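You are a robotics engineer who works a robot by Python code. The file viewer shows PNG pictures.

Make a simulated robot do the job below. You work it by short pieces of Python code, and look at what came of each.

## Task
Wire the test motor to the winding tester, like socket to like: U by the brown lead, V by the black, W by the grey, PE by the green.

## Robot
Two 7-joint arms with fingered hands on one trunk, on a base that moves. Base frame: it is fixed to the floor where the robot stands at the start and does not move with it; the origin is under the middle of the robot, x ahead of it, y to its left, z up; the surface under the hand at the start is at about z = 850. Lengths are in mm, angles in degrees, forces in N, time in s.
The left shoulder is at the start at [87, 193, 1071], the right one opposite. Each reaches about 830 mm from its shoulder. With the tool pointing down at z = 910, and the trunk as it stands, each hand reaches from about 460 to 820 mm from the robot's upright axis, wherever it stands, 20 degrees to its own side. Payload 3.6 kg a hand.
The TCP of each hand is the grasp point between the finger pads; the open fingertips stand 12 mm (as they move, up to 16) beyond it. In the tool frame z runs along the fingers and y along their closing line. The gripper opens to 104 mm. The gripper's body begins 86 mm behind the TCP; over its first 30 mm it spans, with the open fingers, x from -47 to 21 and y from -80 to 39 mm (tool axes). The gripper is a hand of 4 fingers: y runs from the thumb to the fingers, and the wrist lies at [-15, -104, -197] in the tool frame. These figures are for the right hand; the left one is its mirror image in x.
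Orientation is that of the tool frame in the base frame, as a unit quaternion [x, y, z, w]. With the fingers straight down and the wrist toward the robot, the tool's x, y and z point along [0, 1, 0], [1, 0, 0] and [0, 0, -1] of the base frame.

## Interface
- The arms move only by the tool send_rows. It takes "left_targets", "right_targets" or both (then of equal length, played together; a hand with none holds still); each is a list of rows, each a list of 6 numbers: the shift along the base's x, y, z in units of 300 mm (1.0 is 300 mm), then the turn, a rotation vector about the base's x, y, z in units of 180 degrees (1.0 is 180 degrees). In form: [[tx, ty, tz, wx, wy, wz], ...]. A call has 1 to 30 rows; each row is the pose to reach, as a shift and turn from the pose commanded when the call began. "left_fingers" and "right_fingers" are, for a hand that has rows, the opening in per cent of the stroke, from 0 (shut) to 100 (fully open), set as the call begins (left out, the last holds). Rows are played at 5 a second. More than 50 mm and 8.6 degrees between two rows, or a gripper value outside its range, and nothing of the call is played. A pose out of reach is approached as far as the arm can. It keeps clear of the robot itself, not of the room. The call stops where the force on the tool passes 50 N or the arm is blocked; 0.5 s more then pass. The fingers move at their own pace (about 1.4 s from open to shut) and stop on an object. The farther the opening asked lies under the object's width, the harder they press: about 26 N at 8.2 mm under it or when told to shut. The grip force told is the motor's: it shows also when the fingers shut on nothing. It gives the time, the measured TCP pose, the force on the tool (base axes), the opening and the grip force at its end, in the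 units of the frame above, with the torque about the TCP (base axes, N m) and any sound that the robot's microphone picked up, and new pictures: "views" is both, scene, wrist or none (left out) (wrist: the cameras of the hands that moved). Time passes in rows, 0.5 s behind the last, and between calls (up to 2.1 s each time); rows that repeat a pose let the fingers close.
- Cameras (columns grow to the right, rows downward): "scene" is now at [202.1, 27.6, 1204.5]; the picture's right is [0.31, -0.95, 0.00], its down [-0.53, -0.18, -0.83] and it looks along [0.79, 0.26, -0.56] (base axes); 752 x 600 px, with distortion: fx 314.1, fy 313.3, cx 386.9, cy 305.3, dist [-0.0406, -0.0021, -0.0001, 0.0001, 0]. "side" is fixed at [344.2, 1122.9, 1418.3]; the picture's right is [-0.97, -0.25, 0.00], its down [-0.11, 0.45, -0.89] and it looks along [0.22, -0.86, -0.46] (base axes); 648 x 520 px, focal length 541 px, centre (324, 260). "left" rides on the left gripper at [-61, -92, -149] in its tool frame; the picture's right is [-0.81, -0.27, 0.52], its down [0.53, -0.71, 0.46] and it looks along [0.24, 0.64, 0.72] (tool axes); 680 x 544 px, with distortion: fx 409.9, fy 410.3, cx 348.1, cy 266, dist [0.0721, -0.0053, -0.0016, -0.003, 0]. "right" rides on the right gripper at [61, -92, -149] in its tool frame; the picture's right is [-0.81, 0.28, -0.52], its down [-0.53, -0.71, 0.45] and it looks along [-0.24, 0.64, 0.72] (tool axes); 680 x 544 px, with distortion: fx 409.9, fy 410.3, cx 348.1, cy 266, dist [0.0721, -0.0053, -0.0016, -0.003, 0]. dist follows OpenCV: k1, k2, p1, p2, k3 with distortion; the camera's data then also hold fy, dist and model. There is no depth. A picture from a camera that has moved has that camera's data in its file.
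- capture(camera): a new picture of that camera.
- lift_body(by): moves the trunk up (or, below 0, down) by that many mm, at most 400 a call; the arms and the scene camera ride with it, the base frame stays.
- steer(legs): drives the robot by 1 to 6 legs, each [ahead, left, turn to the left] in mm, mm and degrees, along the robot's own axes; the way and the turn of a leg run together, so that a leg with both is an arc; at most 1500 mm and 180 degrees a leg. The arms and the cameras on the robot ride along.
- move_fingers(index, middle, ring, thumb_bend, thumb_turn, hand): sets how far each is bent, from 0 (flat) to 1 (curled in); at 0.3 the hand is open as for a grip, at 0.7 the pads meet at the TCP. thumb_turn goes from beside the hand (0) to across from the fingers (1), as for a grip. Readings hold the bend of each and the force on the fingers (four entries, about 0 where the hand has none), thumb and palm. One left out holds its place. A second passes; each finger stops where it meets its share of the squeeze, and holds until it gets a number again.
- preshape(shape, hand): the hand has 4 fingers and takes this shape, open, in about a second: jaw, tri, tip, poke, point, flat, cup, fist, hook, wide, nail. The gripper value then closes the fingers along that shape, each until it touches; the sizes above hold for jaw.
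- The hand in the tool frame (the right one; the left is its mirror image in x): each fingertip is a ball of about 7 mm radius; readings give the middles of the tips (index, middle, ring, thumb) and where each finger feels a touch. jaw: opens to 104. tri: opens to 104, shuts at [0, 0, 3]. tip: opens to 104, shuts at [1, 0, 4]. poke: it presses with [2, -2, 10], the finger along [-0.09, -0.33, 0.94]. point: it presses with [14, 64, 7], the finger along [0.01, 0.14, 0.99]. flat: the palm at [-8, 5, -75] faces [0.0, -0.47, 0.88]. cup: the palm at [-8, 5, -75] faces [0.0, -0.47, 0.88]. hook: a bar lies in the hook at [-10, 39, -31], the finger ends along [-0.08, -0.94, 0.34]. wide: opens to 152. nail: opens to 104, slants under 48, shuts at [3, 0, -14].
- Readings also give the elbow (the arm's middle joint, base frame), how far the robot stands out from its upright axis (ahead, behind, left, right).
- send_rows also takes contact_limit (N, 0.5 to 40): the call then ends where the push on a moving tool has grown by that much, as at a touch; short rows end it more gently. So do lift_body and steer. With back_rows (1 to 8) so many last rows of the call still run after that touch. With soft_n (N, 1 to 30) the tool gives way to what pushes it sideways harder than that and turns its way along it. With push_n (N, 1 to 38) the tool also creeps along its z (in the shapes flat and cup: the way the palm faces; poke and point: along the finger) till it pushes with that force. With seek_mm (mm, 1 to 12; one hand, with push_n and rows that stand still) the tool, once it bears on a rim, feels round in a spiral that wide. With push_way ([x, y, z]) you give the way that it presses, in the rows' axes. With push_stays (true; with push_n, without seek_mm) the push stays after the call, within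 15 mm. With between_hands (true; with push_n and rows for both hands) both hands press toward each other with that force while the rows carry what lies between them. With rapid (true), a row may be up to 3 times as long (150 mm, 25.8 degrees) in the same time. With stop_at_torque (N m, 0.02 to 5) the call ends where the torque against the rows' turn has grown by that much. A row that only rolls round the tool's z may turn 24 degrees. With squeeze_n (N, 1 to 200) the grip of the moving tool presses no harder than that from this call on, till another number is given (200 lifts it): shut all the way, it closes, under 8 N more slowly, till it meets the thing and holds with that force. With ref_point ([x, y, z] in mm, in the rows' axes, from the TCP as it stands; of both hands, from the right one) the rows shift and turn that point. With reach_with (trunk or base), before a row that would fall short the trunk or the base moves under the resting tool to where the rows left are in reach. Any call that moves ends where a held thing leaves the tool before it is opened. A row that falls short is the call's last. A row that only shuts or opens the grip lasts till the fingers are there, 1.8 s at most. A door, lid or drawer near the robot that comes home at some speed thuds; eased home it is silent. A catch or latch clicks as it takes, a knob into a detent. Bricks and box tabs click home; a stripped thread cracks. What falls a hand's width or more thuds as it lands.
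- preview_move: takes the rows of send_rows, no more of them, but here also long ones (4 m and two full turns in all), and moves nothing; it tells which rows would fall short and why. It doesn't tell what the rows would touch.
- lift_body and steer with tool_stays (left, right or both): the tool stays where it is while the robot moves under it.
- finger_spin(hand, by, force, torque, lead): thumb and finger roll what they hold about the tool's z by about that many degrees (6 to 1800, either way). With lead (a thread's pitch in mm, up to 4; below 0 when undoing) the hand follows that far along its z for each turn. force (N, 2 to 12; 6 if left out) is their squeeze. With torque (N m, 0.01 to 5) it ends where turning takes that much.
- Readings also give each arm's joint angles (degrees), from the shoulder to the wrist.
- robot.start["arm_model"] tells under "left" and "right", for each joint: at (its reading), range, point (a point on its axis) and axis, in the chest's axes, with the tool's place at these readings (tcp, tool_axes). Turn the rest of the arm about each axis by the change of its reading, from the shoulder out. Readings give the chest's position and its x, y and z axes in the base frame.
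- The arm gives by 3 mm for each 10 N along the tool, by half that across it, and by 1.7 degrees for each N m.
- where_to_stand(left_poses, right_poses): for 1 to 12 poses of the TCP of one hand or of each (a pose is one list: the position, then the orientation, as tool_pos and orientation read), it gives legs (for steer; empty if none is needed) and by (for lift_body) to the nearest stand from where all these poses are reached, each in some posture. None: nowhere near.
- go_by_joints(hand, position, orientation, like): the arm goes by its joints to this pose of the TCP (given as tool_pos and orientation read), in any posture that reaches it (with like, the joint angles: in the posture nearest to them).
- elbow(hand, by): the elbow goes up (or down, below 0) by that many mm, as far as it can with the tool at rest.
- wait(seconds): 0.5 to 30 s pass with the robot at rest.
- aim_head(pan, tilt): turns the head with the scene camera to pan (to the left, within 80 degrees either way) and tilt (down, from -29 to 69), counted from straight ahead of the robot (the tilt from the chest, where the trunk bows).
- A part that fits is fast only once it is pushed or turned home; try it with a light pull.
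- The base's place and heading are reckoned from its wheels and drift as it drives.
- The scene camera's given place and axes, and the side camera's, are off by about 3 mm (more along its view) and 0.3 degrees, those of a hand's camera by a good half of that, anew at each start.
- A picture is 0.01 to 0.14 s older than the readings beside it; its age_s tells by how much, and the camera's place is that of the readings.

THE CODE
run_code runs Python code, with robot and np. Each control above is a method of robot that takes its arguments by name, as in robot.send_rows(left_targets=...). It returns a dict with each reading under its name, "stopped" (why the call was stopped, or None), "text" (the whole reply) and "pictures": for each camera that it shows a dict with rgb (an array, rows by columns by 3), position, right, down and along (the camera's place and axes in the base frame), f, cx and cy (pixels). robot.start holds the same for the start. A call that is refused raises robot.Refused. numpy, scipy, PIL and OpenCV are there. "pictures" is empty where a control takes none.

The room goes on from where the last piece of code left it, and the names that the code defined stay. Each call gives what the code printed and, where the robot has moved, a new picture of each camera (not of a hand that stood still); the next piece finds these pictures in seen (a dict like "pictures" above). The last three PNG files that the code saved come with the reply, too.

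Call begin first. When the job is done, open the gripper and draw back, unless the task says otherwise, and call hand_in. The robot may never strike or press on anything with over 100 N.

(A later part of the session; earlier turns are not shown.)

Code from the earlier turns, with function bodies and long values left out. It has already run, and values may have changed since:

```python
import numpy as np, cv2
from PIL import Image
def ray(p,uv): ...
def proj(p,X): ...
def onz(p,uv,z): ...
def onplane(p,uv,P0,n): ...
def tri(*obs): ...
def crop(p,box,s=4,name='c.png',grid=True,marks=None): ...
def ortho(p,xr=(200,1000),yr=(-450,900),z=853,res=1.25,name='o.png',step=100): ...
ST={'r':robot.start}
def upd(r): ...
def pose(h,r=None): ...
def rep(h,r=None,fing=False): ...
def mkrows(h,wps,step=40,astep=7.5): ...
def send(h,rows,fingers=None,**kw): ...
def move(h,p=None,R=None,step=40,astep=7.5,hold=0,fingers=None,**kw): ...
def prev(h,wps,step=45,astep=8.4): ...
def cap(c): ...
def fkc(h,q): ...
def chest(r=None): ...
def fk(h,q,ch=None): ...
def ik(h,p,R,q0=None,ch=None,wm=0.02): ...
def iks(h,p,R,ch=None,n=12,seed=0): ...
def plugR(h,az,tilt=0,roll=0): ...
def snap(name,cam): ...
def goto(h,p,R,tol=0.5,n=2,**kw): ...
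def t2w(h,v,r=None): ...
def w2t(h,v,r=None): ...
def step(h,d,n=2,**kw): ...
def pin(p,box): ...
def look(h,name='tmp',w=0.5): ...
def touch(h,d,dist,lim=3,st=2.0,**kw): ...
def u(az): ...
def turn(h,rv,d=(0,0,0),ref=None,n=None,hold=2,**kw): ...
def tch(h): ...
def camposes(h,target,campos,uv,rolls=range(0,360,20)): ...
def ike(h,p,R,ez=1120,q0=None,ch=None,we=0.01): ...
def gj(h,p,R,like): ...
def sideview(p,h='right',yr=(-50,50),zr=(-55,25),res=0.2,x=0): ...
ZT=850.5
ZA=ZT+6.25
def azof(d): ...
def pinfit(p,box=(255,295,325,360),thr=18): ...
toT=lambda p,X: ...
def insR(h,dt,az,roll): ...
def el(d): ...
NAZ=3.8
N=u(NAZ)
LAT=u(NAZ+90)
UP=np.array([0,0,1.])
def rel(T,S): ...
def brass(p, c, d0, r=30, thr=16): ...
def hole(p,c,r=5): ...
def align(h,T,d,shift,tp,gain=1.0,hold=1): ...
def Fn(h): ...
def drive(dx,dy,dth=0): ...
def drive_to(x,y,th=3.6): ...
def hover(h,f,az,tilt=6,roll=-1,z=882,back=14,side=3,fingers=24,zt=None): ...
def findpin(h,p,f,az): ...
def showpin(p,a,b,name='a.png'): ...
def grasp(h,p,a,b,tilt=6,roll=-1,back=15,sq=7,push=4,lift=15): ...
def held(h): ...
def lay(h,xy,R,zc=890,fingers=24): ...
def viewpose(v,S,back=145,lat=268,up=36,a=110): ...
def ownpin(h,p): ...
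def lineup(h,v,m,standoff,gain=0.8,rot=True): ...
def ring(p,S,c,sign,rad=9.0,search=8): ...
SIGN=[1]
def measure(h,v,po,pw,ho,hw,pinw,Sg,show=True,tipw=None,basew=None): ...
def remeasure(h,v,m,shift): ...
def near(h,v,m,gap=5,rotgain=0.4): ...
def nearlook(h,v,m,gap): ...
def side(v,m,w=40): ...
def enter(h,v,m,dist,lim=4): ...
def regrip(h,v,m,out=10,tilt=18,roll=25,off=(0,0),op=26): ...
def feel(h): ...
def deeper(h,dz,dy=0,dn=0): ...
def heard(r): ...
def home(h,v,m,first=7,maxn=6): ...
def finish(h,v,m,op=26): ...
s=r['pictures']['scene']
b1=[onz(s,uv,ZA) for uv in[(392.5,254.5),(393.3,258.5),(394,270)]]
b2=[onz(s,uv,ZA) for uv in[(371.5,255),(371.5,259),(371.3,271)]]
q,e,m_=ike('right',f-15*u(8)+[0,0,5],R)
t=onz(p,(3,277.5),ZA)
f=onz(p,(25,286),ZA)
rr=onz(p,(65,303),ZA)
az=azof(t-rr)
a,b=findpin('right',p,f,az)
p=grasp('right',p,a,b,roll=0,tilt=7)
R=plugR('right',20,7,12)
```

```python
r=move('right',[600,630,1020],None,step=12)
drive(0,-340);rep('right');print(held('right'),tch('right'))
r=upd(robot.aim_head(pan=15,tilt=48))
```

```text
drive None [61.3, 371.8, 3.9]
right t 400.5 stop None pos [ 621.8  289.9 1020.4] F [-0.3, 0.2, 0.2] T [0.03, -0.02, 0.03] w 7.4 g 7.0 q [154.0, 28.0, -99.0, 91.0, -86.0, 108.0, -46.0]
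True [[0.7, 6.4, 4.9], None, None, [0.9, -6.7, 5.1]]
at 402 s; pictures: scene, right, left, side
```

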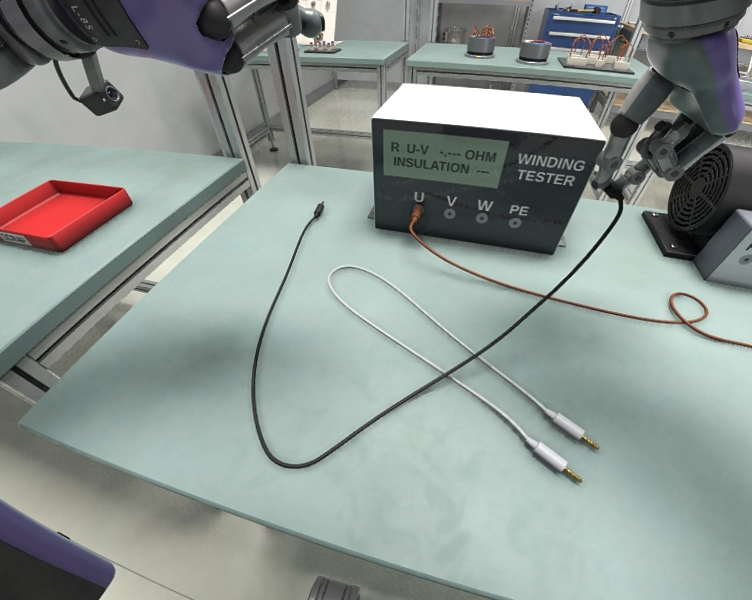

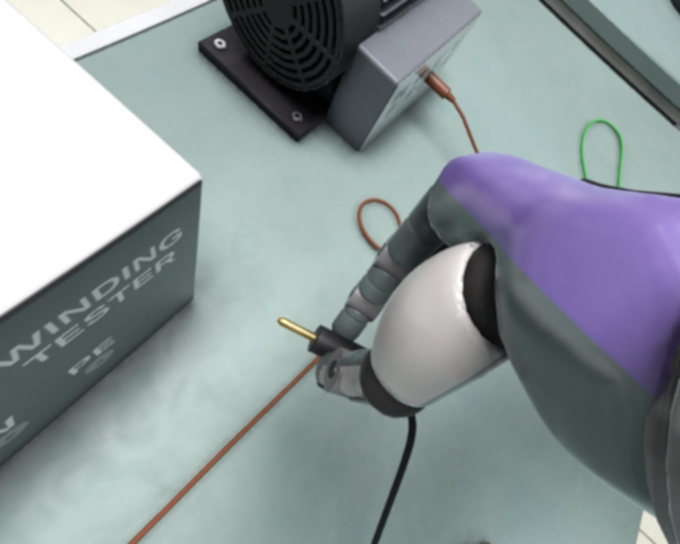

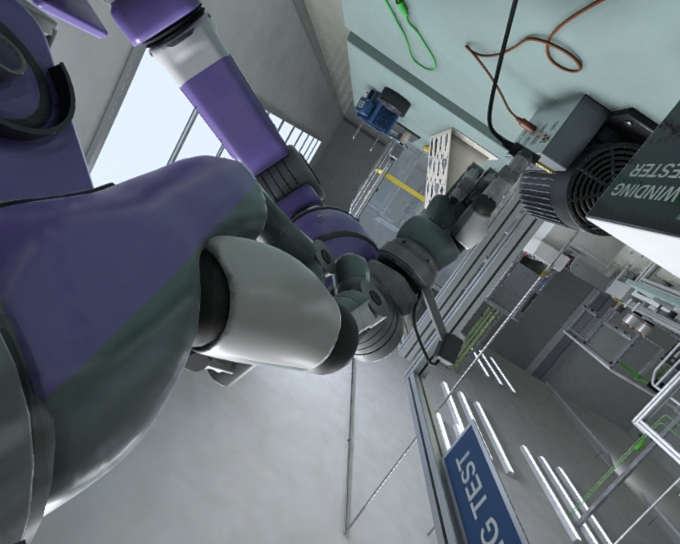

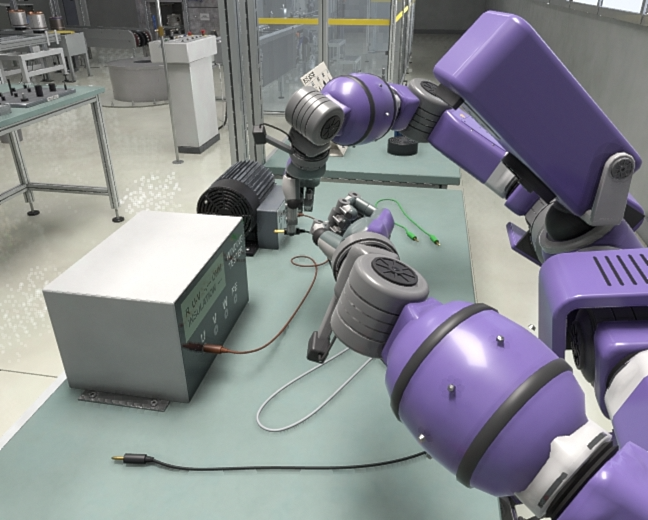

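```python
drive_to(85,5);rep('right');print(held('right'),tch('right'))
r=upd(robot.aim_head(pan=25,tilt=42))
```

```text
drive None [85.3, -10.3, 4.5]
right t 405.8 stop None pos [ 649.4  -87.8 1018.9] F [-0.3, -0.8, 0.4] T [0.03, 0.0, 0.0] w 7.4 g 7.2 q [154.0, 28.0, -99.0, 91.0, -86.0, 108.0, -46.0]
True [[0.7, 4.3, 5.5], None, None, [0.1, -6.6, 4.8]]
at 407 s; pictures: scene, right, left, side
```

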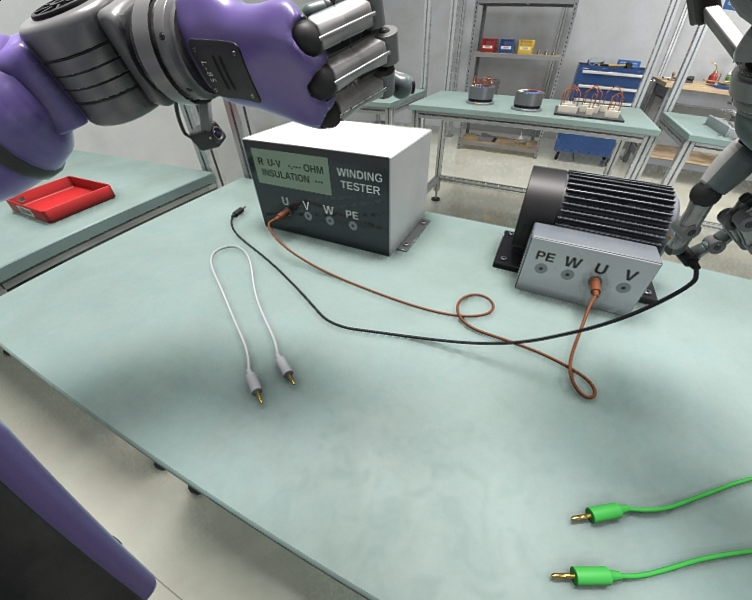

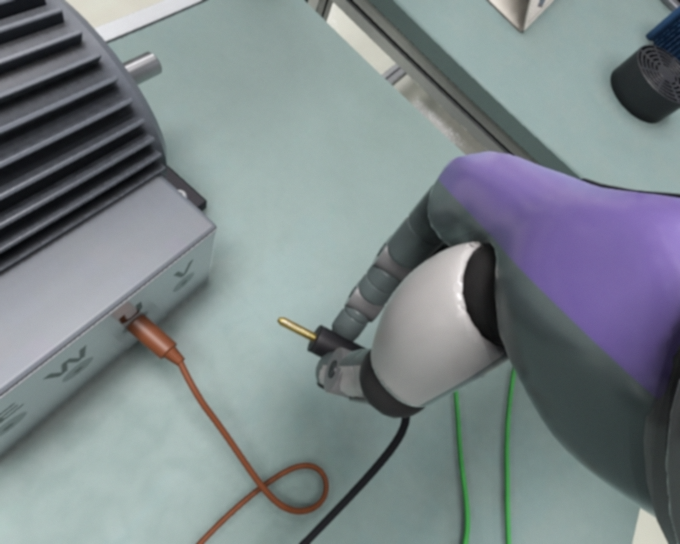

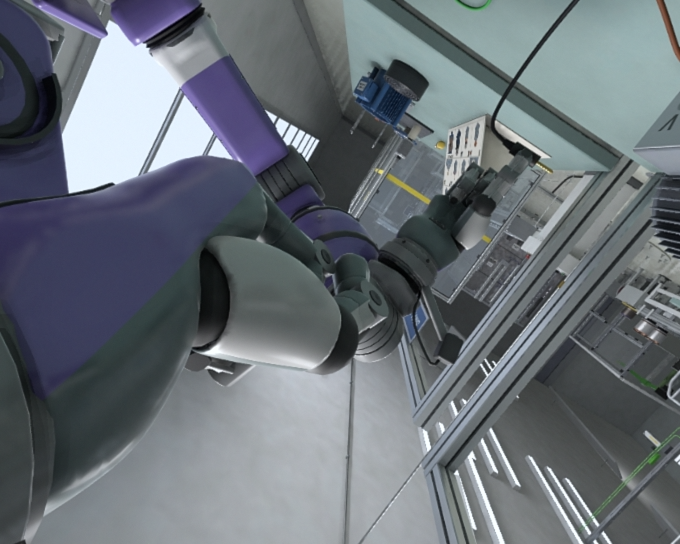

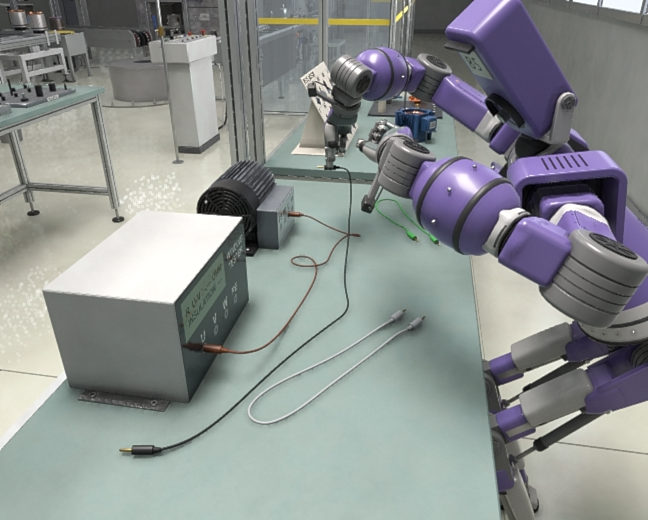

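```python
pr=look('right');SS=[onz(pr,c,901) for c in[(7,421),(76,369),(184,282)]];print(SS,azof(SS[0]-SS[2])-90)
SV=SS[2];Ri=plugR('right',NAZ,7,28)
r=move('right',SV-103*N+[0,0,7]-2*LAT,Ri,step=15,astep=4,hold=1);rep('right',fing=True)
pv,Rv=viewpose('left',SV,back=140,lat=275,up=92,a=90);q,e,m_=ike('left',pv,Rv,we=0.03);print(pv,q,e,m_,fk('left',q)[2][[3,5]],fk('right',r['right_joint angles'])[2][[3,5]])
print(prev('left',[(pv-40*N+90*LAT+50*UP,Rv),(pv,Rv)])['text'])
```

```text
[array([738.39,  33.99, 901.  ]), array([739.81,  -1.92, 901.  ]), array([745.3 , -77.95, 901.  ])] 3.5317111922977347
right t 409.9 stop None pos [641.  -87.6 908. ] F [-0.6, 0.3, -0.4] T [0.0, -0.01, 0.02] w 8.8 g 7.5 q [144.0, 37.0, -101.0, 100.0, -85.0, 94.0, -24.0]
   tips [[0.2, 9.3, 4.1], [-7.8, -3.2, -58.4], [-24.5, -4.6, -66.2], [1.3, -12.4, 3.0]] ff [6.4, 0.0, 0.0, 0.1, 6.5, 0.0] bend [0.68, 1.0, 1.0, 0.66, 1.0]
[ 667.84   25.75 1036.61] [-33.55 130.77  67.38 110.44  26.2   15.27 -19.9 ] 0.006928687932624093 16.230350279510873 [[ 359.04  423.85 1120.7 ]
 [ 552.65  213.83 1073.54]] [[ 458.71 -340.51 1129.71]
 [ 601.25  -88.49 1127.75]]
every row is in reach
left fingertips at the last pose, as now bent (base frame): [[621.0, 60.0, 1037.0], [622.0, 59.0, 1052.0], [620.0, 62.0, 1067.0], [642.0, 22.0, 1017.0]]
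at 410 s; pictures: scene, right, side
```

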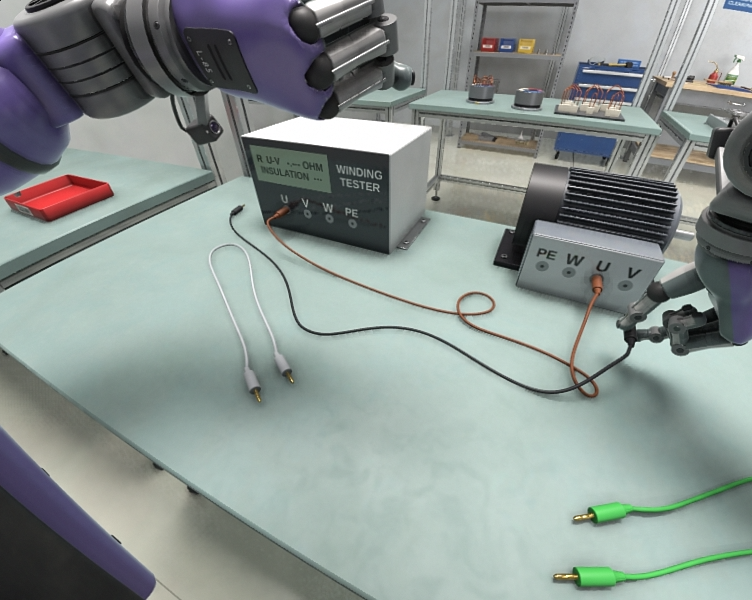

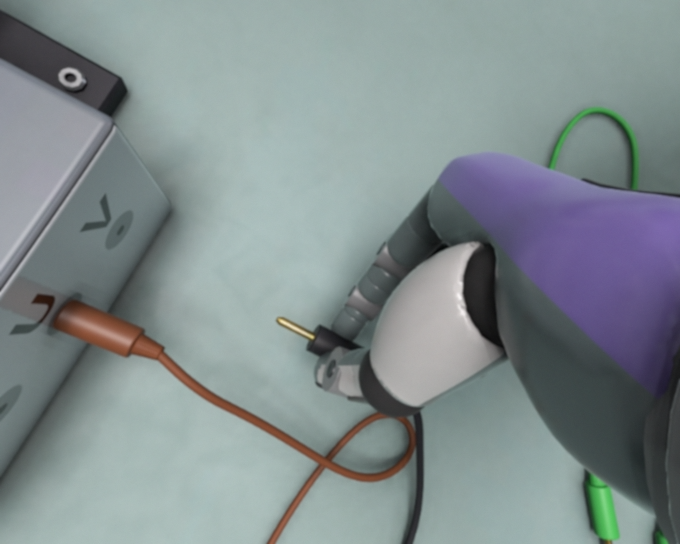

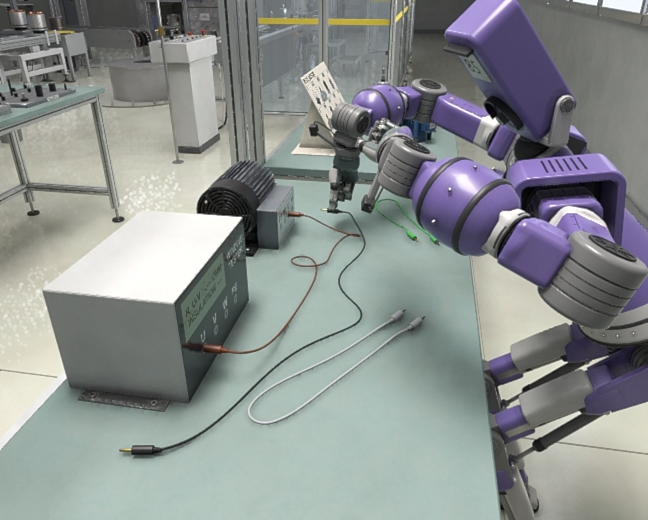

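```python
def goview(v,S,**kw):
    sg=1 if v=='left' else -1
    pv,Rv=viewpose(v,S,**kw);r=move(v,pv-40*N+sg*90*LAT+50*UP,Rv);r=move(v,pv,Rv,step=20,hold=1);rep(v);print(r[v+'_elbow'])
def unview(v):
    sg=1 if v=='left' else -1
    pv,Rv=pose(v);move(v,pv-40*N+sg*110*LAT+60*UP,Rv);move(v,pv-80*N+sg*150*LAT+130*UP,Rv);rep(v);print(ST['r'][v+'_elbow'])
goview('left',SV,back=140,lat=288,up=95,a=90)
pl=look('left');pr=look('right',w=0)
Tg=pr['tp']+pr['tR'].apply([22,-1,8]);print(proj(pl,[SV,Tg]),proj(pr,SV))
c=proj(pl,SV-35*N);crop(pl,(c[0]-80,c[1]-80,c[0]+80,c[1]+80),6,'b.png');
```

```text
left t 412.8 stop None pos [ 663.9   36.1 1039.9] F [0.4, -0.2, -0.4] T [0.0, 0.0, 0.0] w 0.2 g 0.0 q [-26.0, 131.0, 58.0, 111.0, 38.0, 20.0, -30.0]
[349.7, 423.9, 1145.6]
[[568.34 243.27]
 [508.9  149.52]] [122.4  232.04]
at 413 s; pictures: scene, left, side, b.png
```

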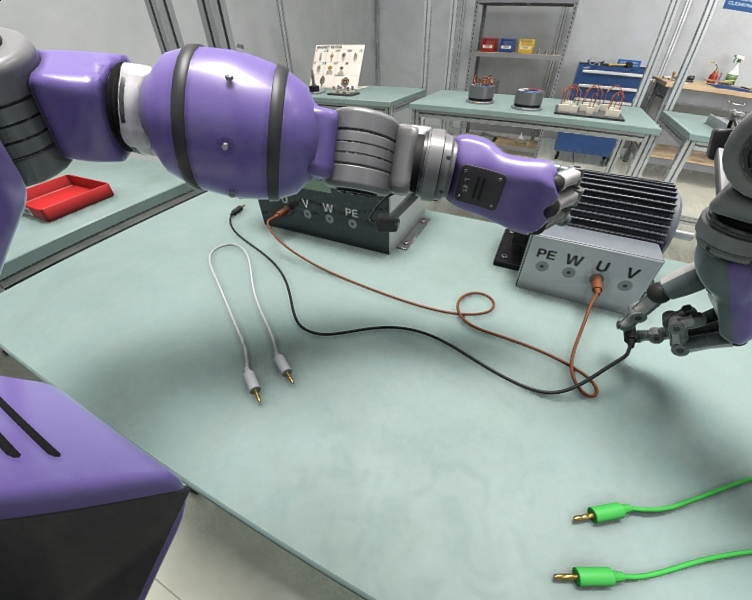

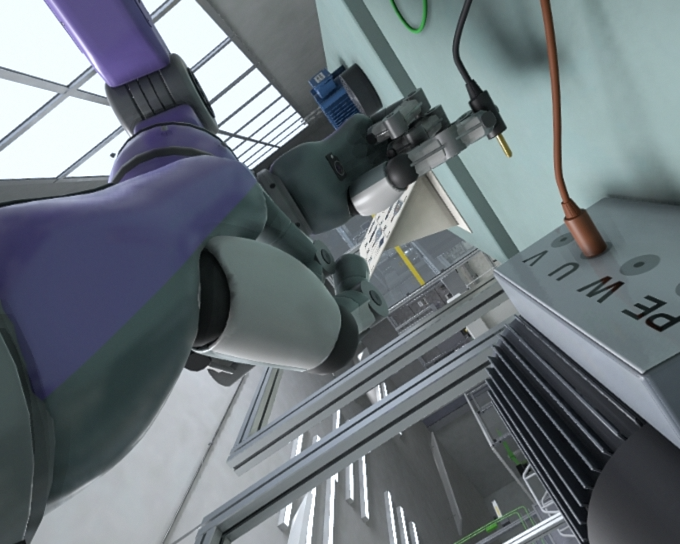

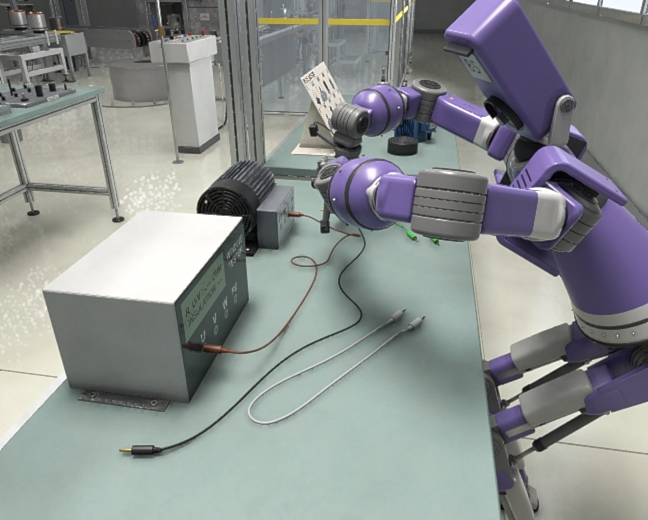

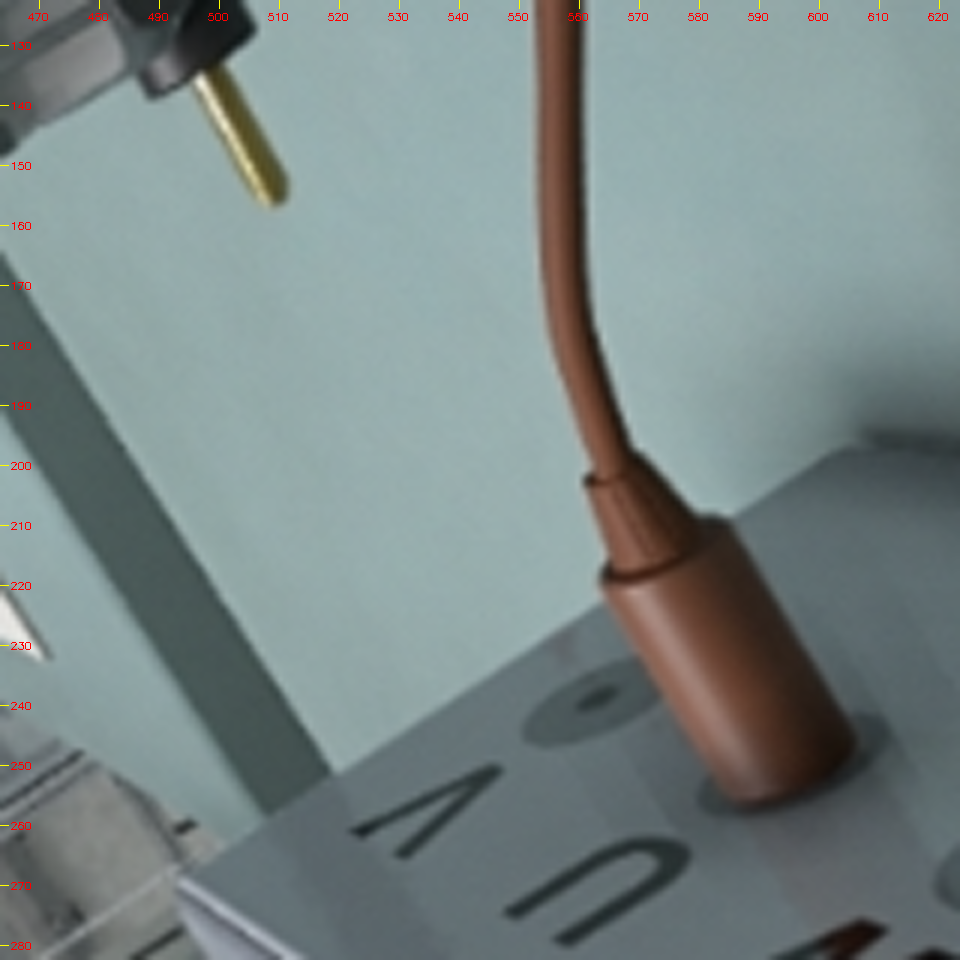

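```python
SIGN[0]=-1
m=measure('right','left',pr,pl,(119,229),(563.3,239),(504,145),SV);print(m['hw'],hole(pl,(563.3,239),4))
m=lineup('right','left',m,48,gain=0.6);rep('right',fing=True);print(m['hw'])
```

```text
to go [72.44 -2.99 -1.65] pin az,el 1.6 1.9 len 17.4 res 2.7 2.4 match 0.97 0.85 S [743.46 -78.67 903.3 ] tip in tool [28.92 -1.47  7.55]
[562.5  239.75] [563.24 238.93]
to go [49.58  0.21 -0.37] pin az,el 2.4 0.2 len 17.4 res 2.9 2.6 match 0.96 0.85 S [744.38 -79.73 902.62] tip in tool [28.73 -1.11  7.43]
right t 414.6 stop None pos [664.9 -89.4 906.1] F [-0.7, -0.8, -0.3] T [-0.03, -0.04, 0.03] w 7.6 g 7.3 q [142.0, 35.0, -100.0, 93.0, -85.0, 94.0, -30.0]
   tips [[0.2, 9.3, 4.1], [-7.8, -3.2, -58.4], [-24.5, -4.6, -66.2], [1.7, -11.9, 2.6]] ff [6.2, 0.0, 0.0, 0.0, 6.2, 0.1] bend [0.67, 1.0, 1.0, 0.67, 1.0]
[562.5 239.5]
at 415 s; pictures: scene, right, side, a.png
```

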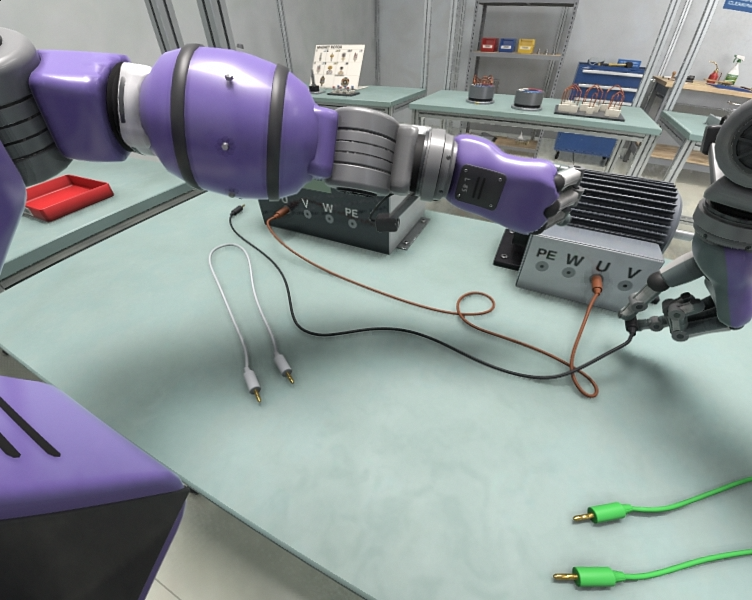

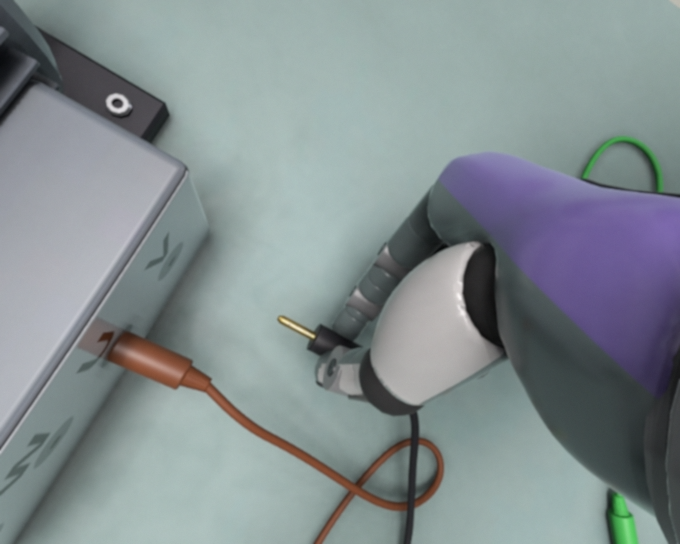

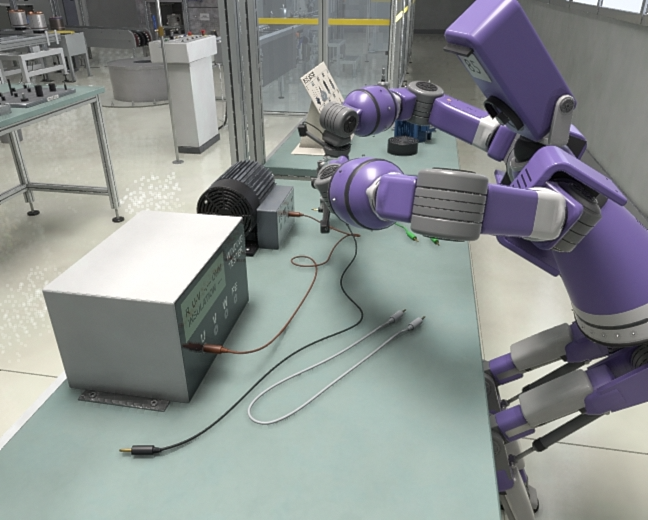

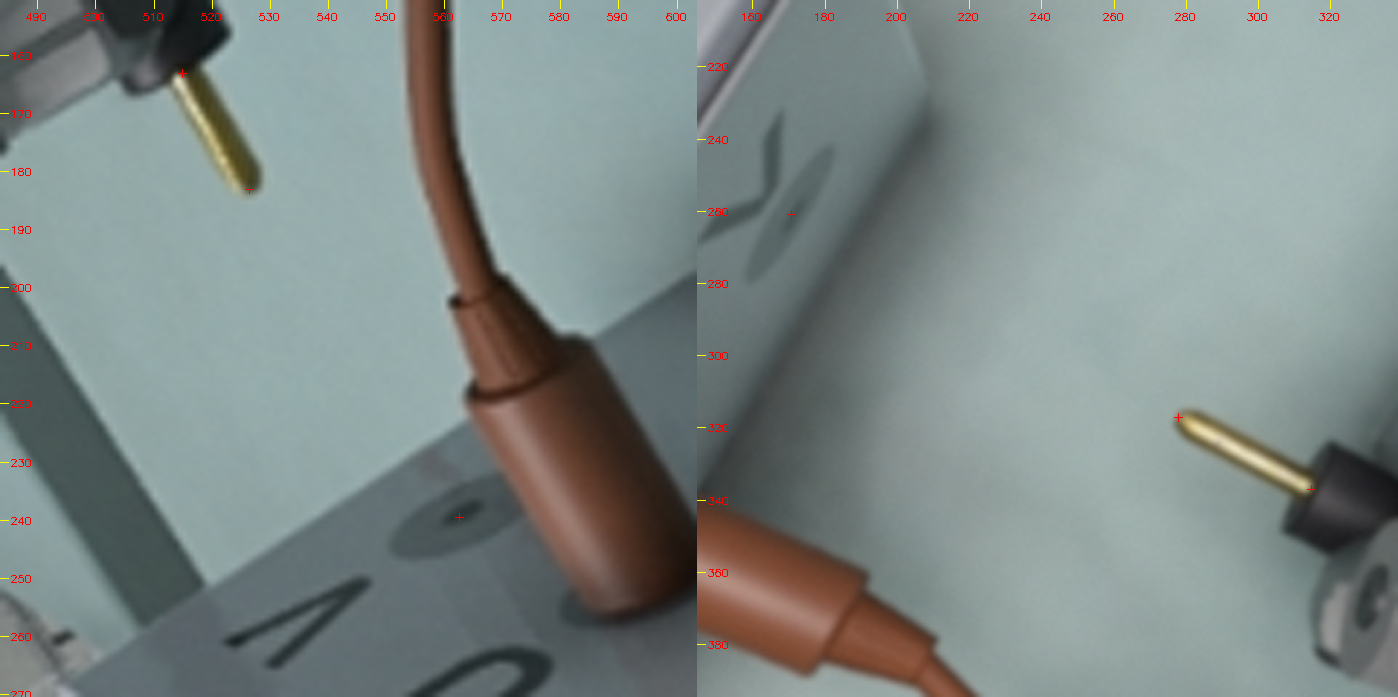

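```python
def fixhole(m,c):
    m['hw']=np.array(c,float);m['S']=tri((m['po'],m['ho']),(m['pw'],m['hw']))[0];m['e']=rel(m['T'],m['S']);print(m['e'])
fixhole(m,hole(m['pw'],(563.3,239),4))
ew,ea,po,pw=near('right','left',m)
```

```text
[49.6   0.14 -1.16]
None
side view: gap 3.0 up 0.5  by arm pose [ 3.59 -1.68  1.12] own pin (array([0.45, 2.34]), array([0.52, 1.02]))
at 417 s; pictures: scene, right, side, a.png
```

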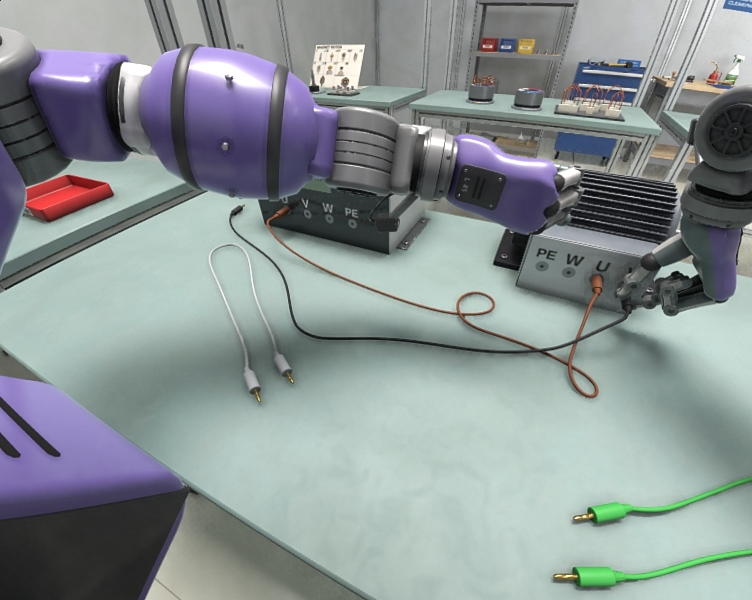

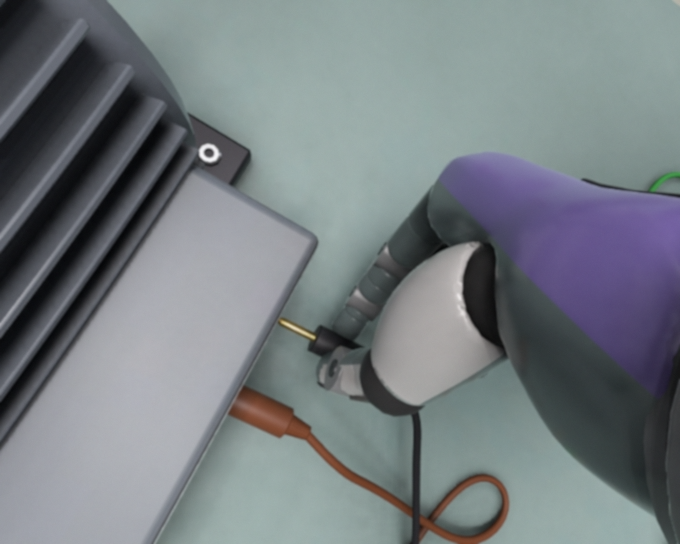

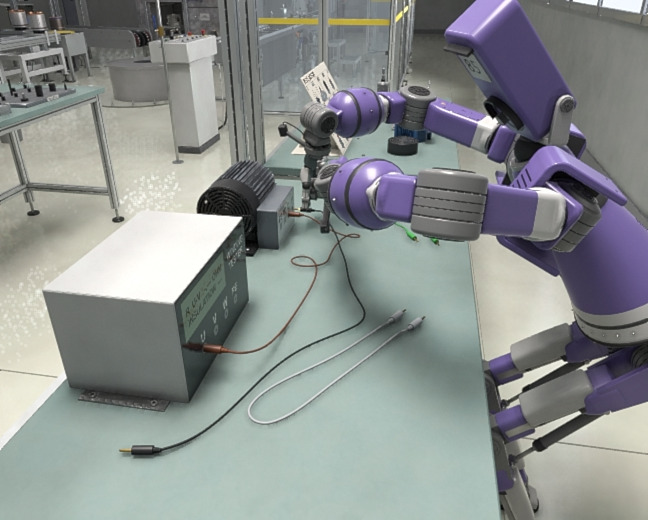

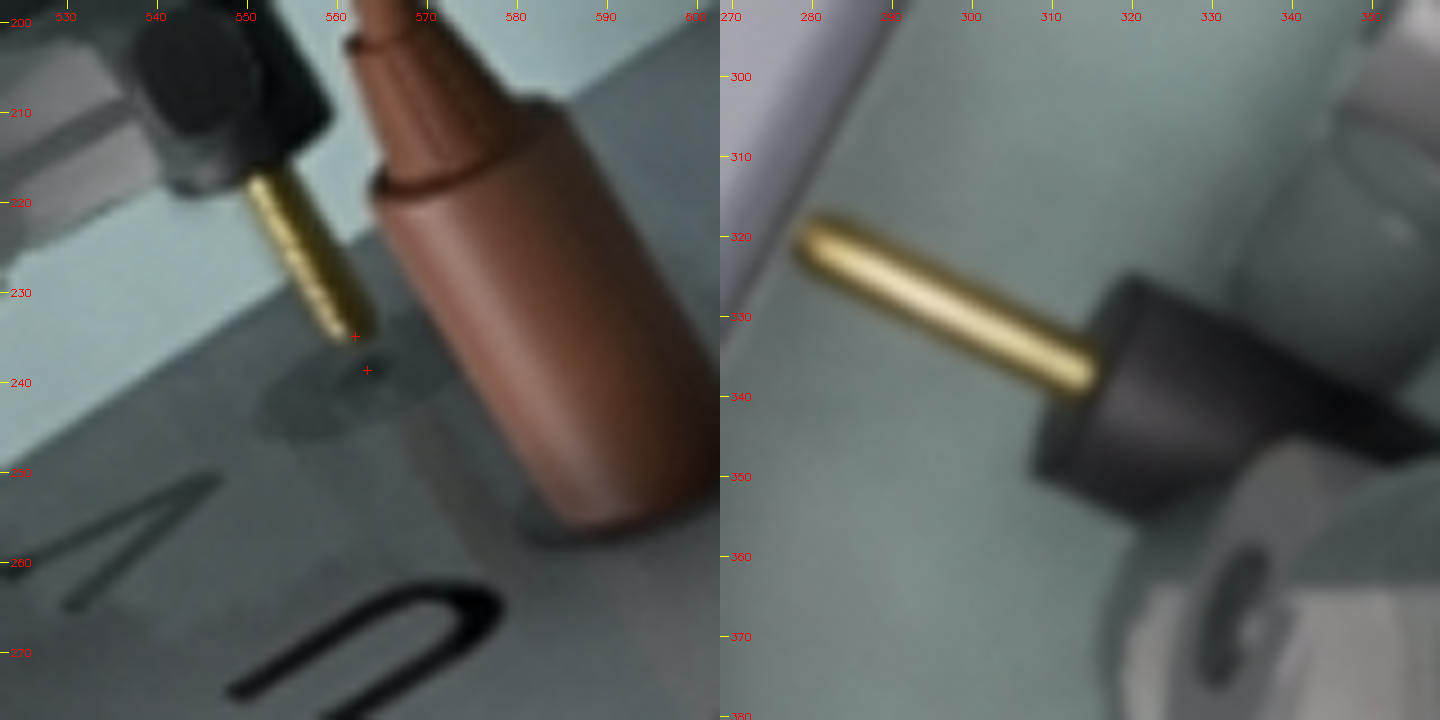

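```python
def colorcen(p,c,r,col):
    x0,y0=int(c[0]-r),int(c[1]-r);im=p['rgb'][y0:y0+2*r,x0:x0+2*r].astype(float)
    w={'brown':(im[...,0]-im[...,1]>14)&(im[...,0]>1.25*im[...,1])}[col];yy,xx=np.nonzero(w);return np.stack([xx+x0,yy+y0],1)
def latof(p,pts,z):
    W=np.array([onz(p,q_,z) for q_ in pts]);return W
zS=m['S'][2]
for q_,c in((m['po'],(160,362)),(po,(262,410))):
    W=latof(q_,colorcen(q_,c,45,'brown'),zS)-m['S'];n_,l_=W@N,W@LAT;k=(n_<-10)&(n_>-24)
    a_,b_=ownpin('right',q_);Tt=onz(q_,a_,zS)-m['S'];print('brown lat',l_[k].mean(),k.sum(),'tip',Tt@N,Tt@LAT,'diff',l_[k].mean()-Tt@LAT)
```

```text
brown lat 38.36105435662193 1214 tip -46.91540063854919 0.7640866449655648 diff 37.59696771165636
brown lat 39.26350370476753 1041 tip -1.3905014654043621 3.4535660420882275 diff 35.8099376626793
at 417 s; pictures: none, as the robot has not moved
```

```python
turn('right',[0,0,0],-1.7*LAT,hold=1)
im1=enter('right','left',m,12);Image.fromarray(im1).save('a.png')
```

```text
right t 421.0 stop None pos [722.3 -87.6 905.2] F [-4.3, -1.3, 0.0] T [0.02, 0.0, 0.01] w 8.7 g 6.5 q [140.0, 28.0, -100.0, 75.0, -86.0, 93.0, -42.0]
None [12.68 -0.74 -0.4 ] [6.6, 0.0, 0.0, 0.0, 6.6, 0.0] [[0.9, 6.4, 5.1], None, None, [0.4, -6.3, 4.0]]
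at 421 s; pictures: scene, right, side, a.png
```

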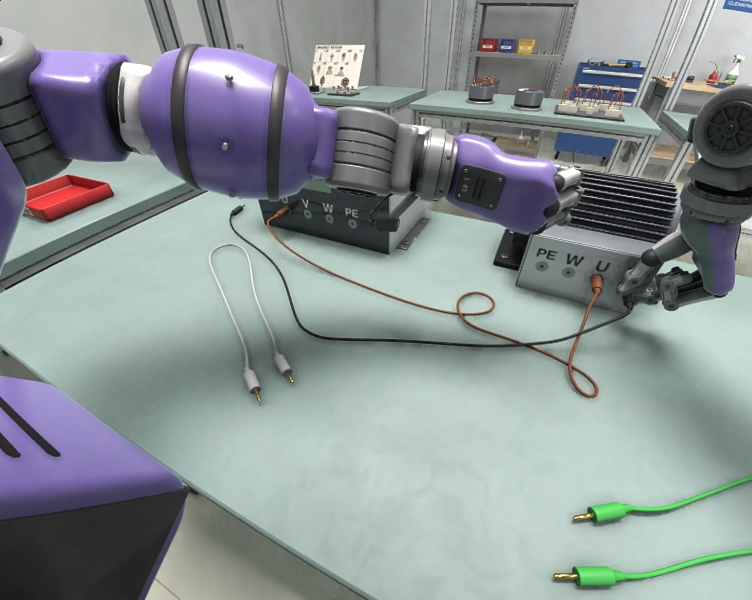

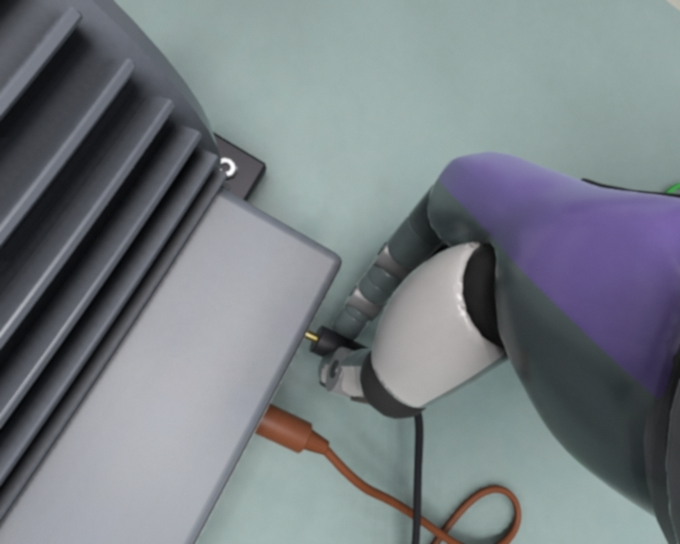

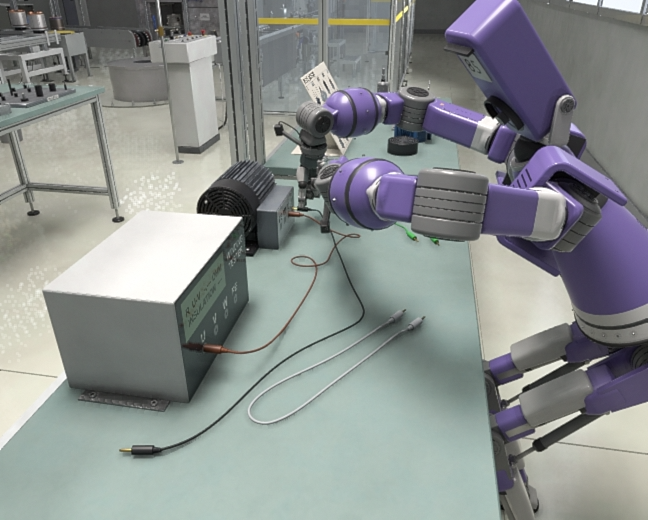

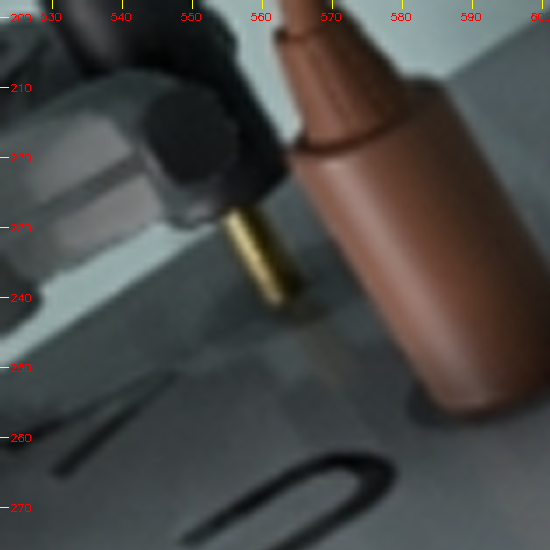

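```python
im1=enter('right','left',m,2,lim=4)
im2=regrip('right','left',m,out=11,off=(-1.2,-1.5),op=24);po=look('right',w=0)
Image.fromarray(np.hstack([im1,im2,crop(po,(275,290,385,400),5,None)[:550]])).save('a.png')
t=feel('right')
```

```text
right t 422.4 stop None pos [722.7 -87.4 905.9] F [-5.4, -1.5, -0.3] T [0.01, 0.03, 0.04] w 8.6 g 6.6 q [140.0, 28.0, -100.0, 74.0, -86.0, 93.0, -42.0]
None [0.41 0.17 0.7 ] [6.4, 0.0, 0.0, 0.0, 6.4, 0.1] [[1.2, 6.4, 5.0], None, None, [-0.4, -6.8, 4.1]]
None
right t 426.2 stop None pos [713.7 -86.3 901.3] F [-0.1, 0.3, 0.0] T [-0.02, -0.01, -0.01] w 24.5 g 0.0 q [142.0, 31.0, -104.0, 90.0, -94.0, 89.0, -23.0]
right t 431.0 stop None pos [713.5 -86.4 901.3] F [-0.8, -0.5, 0.9] T [0.03, 0.01, 0.01] w 6.2 g 5.2 q [142.0, 31.0, -103.0, 90.0, -94.0, 89.0, -23.0]
touch [[1.3, 3.9, 4.1], [-0.26666666666666666, -8.999999999999998, 4.366666666666666]] [0.4, 8.1, 3.9] [0.1, -14.6, 2.3] [5.8, 0.0, 0.0, 0.1, 5.5, 0.1]
at 431 s; pictures: scene, right, side, a.png
```

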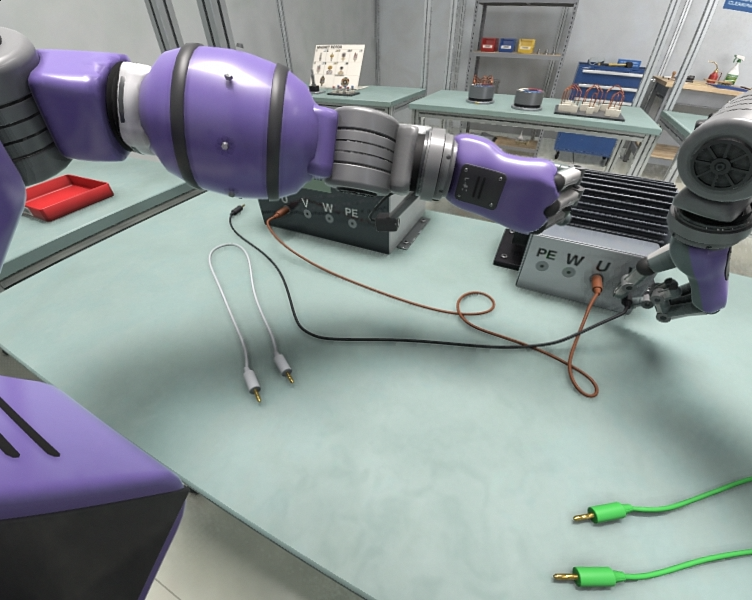

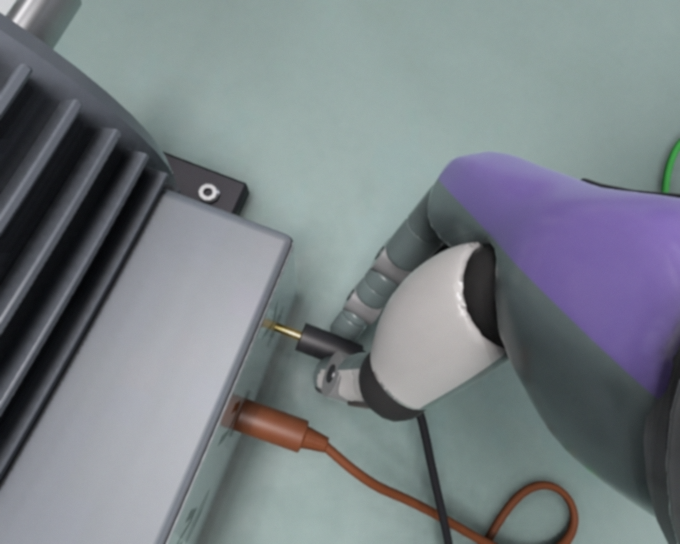

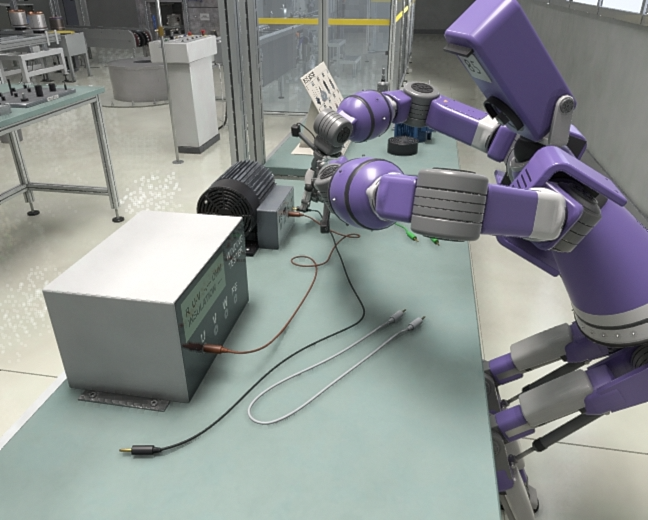

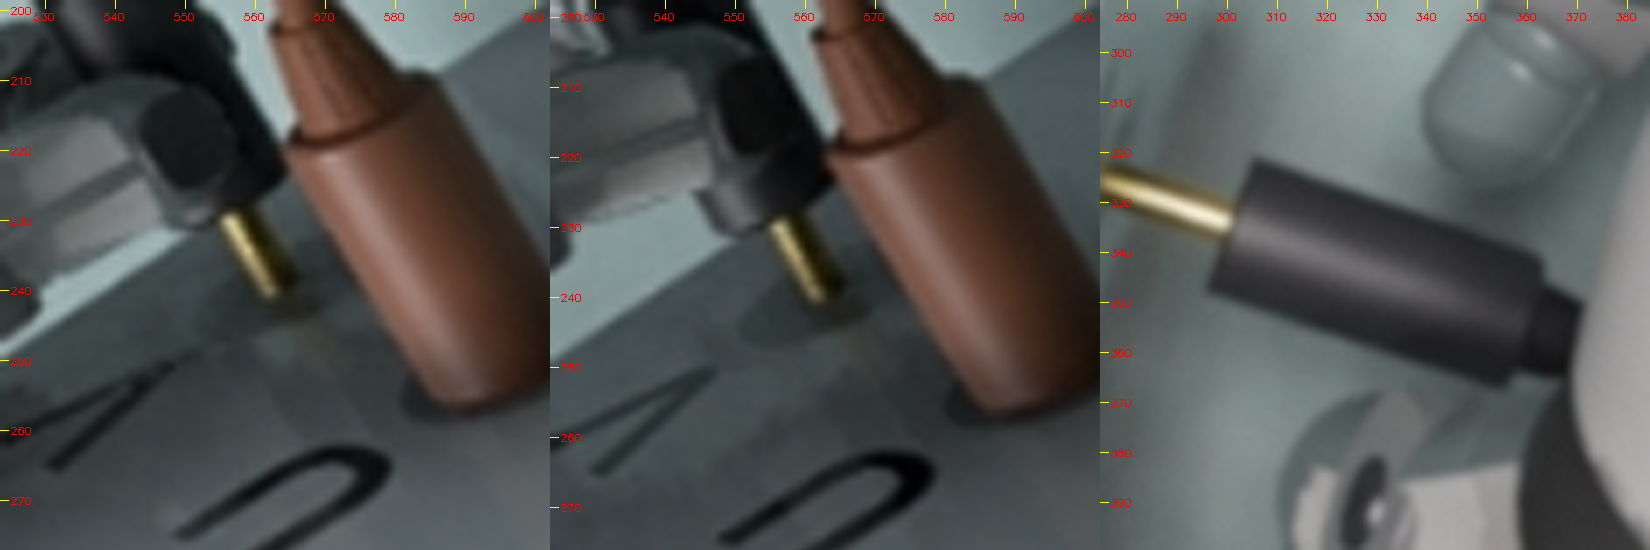

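```python
def seat(h,v,m,t,first=7):
    for i in range(3):
        zc,yc=t[:,2].mean(),t[:,1].mean()
        if 2.6<zc<3.85 and abs(yc+1)<1.6:break
        t=deeper(h,float(np.clip((zc-3.4)*1.7,-3,3)),float(np.clip(yc+1,-2,2)))
    else:
        if not(2.3<t[:,2].mean()<4.1):print('grip not good');return False
    ok,im=home(h,v,m,first=first);Image.fromarray(im).save('b.png');return ok
ok=seat('right','left',m,t,first=8);print(ok)
```

```text
right t 437.6 stop None pos [714.5 -85.1 901.8] F [-0.7, -0.4, 0.4] T [0.0, 0.02, -0.01] w 2.4 g 5.2 q [142.0, 31.0, -103.0, 90.0, -94.0, 89.0, -23.0]
touch [[0.8333333333333334, 5.0, 5.366666666666667], [-0.033333333333333326, -7.733333333333334, 4.466666666666666]] [0.9, 10.3, 5.4] [0.0, -13.7, 2.8] [6.8, 0.0, 0.0, 0.0, 6.4, 0.0]
right t 444.3 stop None pos [716.1 -82.7 898.8] F [-0.1, 0.0, 0.6] T [0.0, 0.01, 0.01] w 5.4 g 4.9 q [142.0, 31.0, -104.0, 89.0, -95.0, 89.0, -23.0]
touch [[1.2, 7.233333333333334, 2.8666666666666667], [-0.3, -4.933333333333333, 2.1]] [0.8, 10.4, 4.6] [0.2, -10.4, 2.9] [5.2, 0.0, 0.0, 0.1, 5.1, 0.0]
right t 451.3 stop None pos [715.6 -85.9 900.6] F [-2.0, 0.1, 0.1] T [-0.02, 0.02, -0.02] w 4.8 g 4.6 q [142.0, 31.0, -103.0, 90.0, -95.0, 89.0, -23.0]
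touch [[1.9666666666666668, 5.833333333333333, 2.966666666666667], [0.9666666666666667, -7.033333333333334, 1.9666666666666668]] [2.3, 9.1, 3.8] [1.2, -12.2, 4.3] [6.0, 0.1, 0.0, 0.1, 5.7, 0.0]
right t 452.8 stop None pos [715.3 -85.8 900. ] F [-0.5, -0.1, 0.3] T [-0.03, -0.04, 0.04] w 4.1 g 9.9 q [142.0, 31.0, -103.0, 89.0, -95.0, 89.0, -23.0]
[[0.9, 5.0, 2.9], None, None, [1.1, -7.3, 1.9]]
None [ 3.8  -0.05 -1.8 ] F -11.5 g 23.1 [[0.7, 6.5, 2.5], None, None, [-1.1, -4.3, 1.7]] []
None [ 7.08  0.93 -2.5 ] F -11.9 g 22.7 [[2.3, 5.5, 0.8], None, None, [-0.2, -5.2, -0.1]] []
None [ 9.73  3.16 -4.  ] F -15.6 g 22.8 [[2.5, 5.1, -1.0], None, None, [-0.1, -5.5, -1.2]] []
None [12.3   4.19 -3.5 ] F -17.6 g 23.2 [[2.0, 4.6, -1.2], None, None, [-3.9, -6.2, -4.4]] []
None [14.22  2.86 -2.6 ] F -19.8 g 22.7 [[2.0, 4.9, -1.3], None, None, [-4.6, -5.5, -3.8]] []
None [18.72  4.17 -5.  ] F -22.4 g 23.3 [[2.2, 4.3, -0.3], None, None, [-8.1, -5.5, -5.2]] []
False
at 464 s; pictures: scene, right, side, b.png
```

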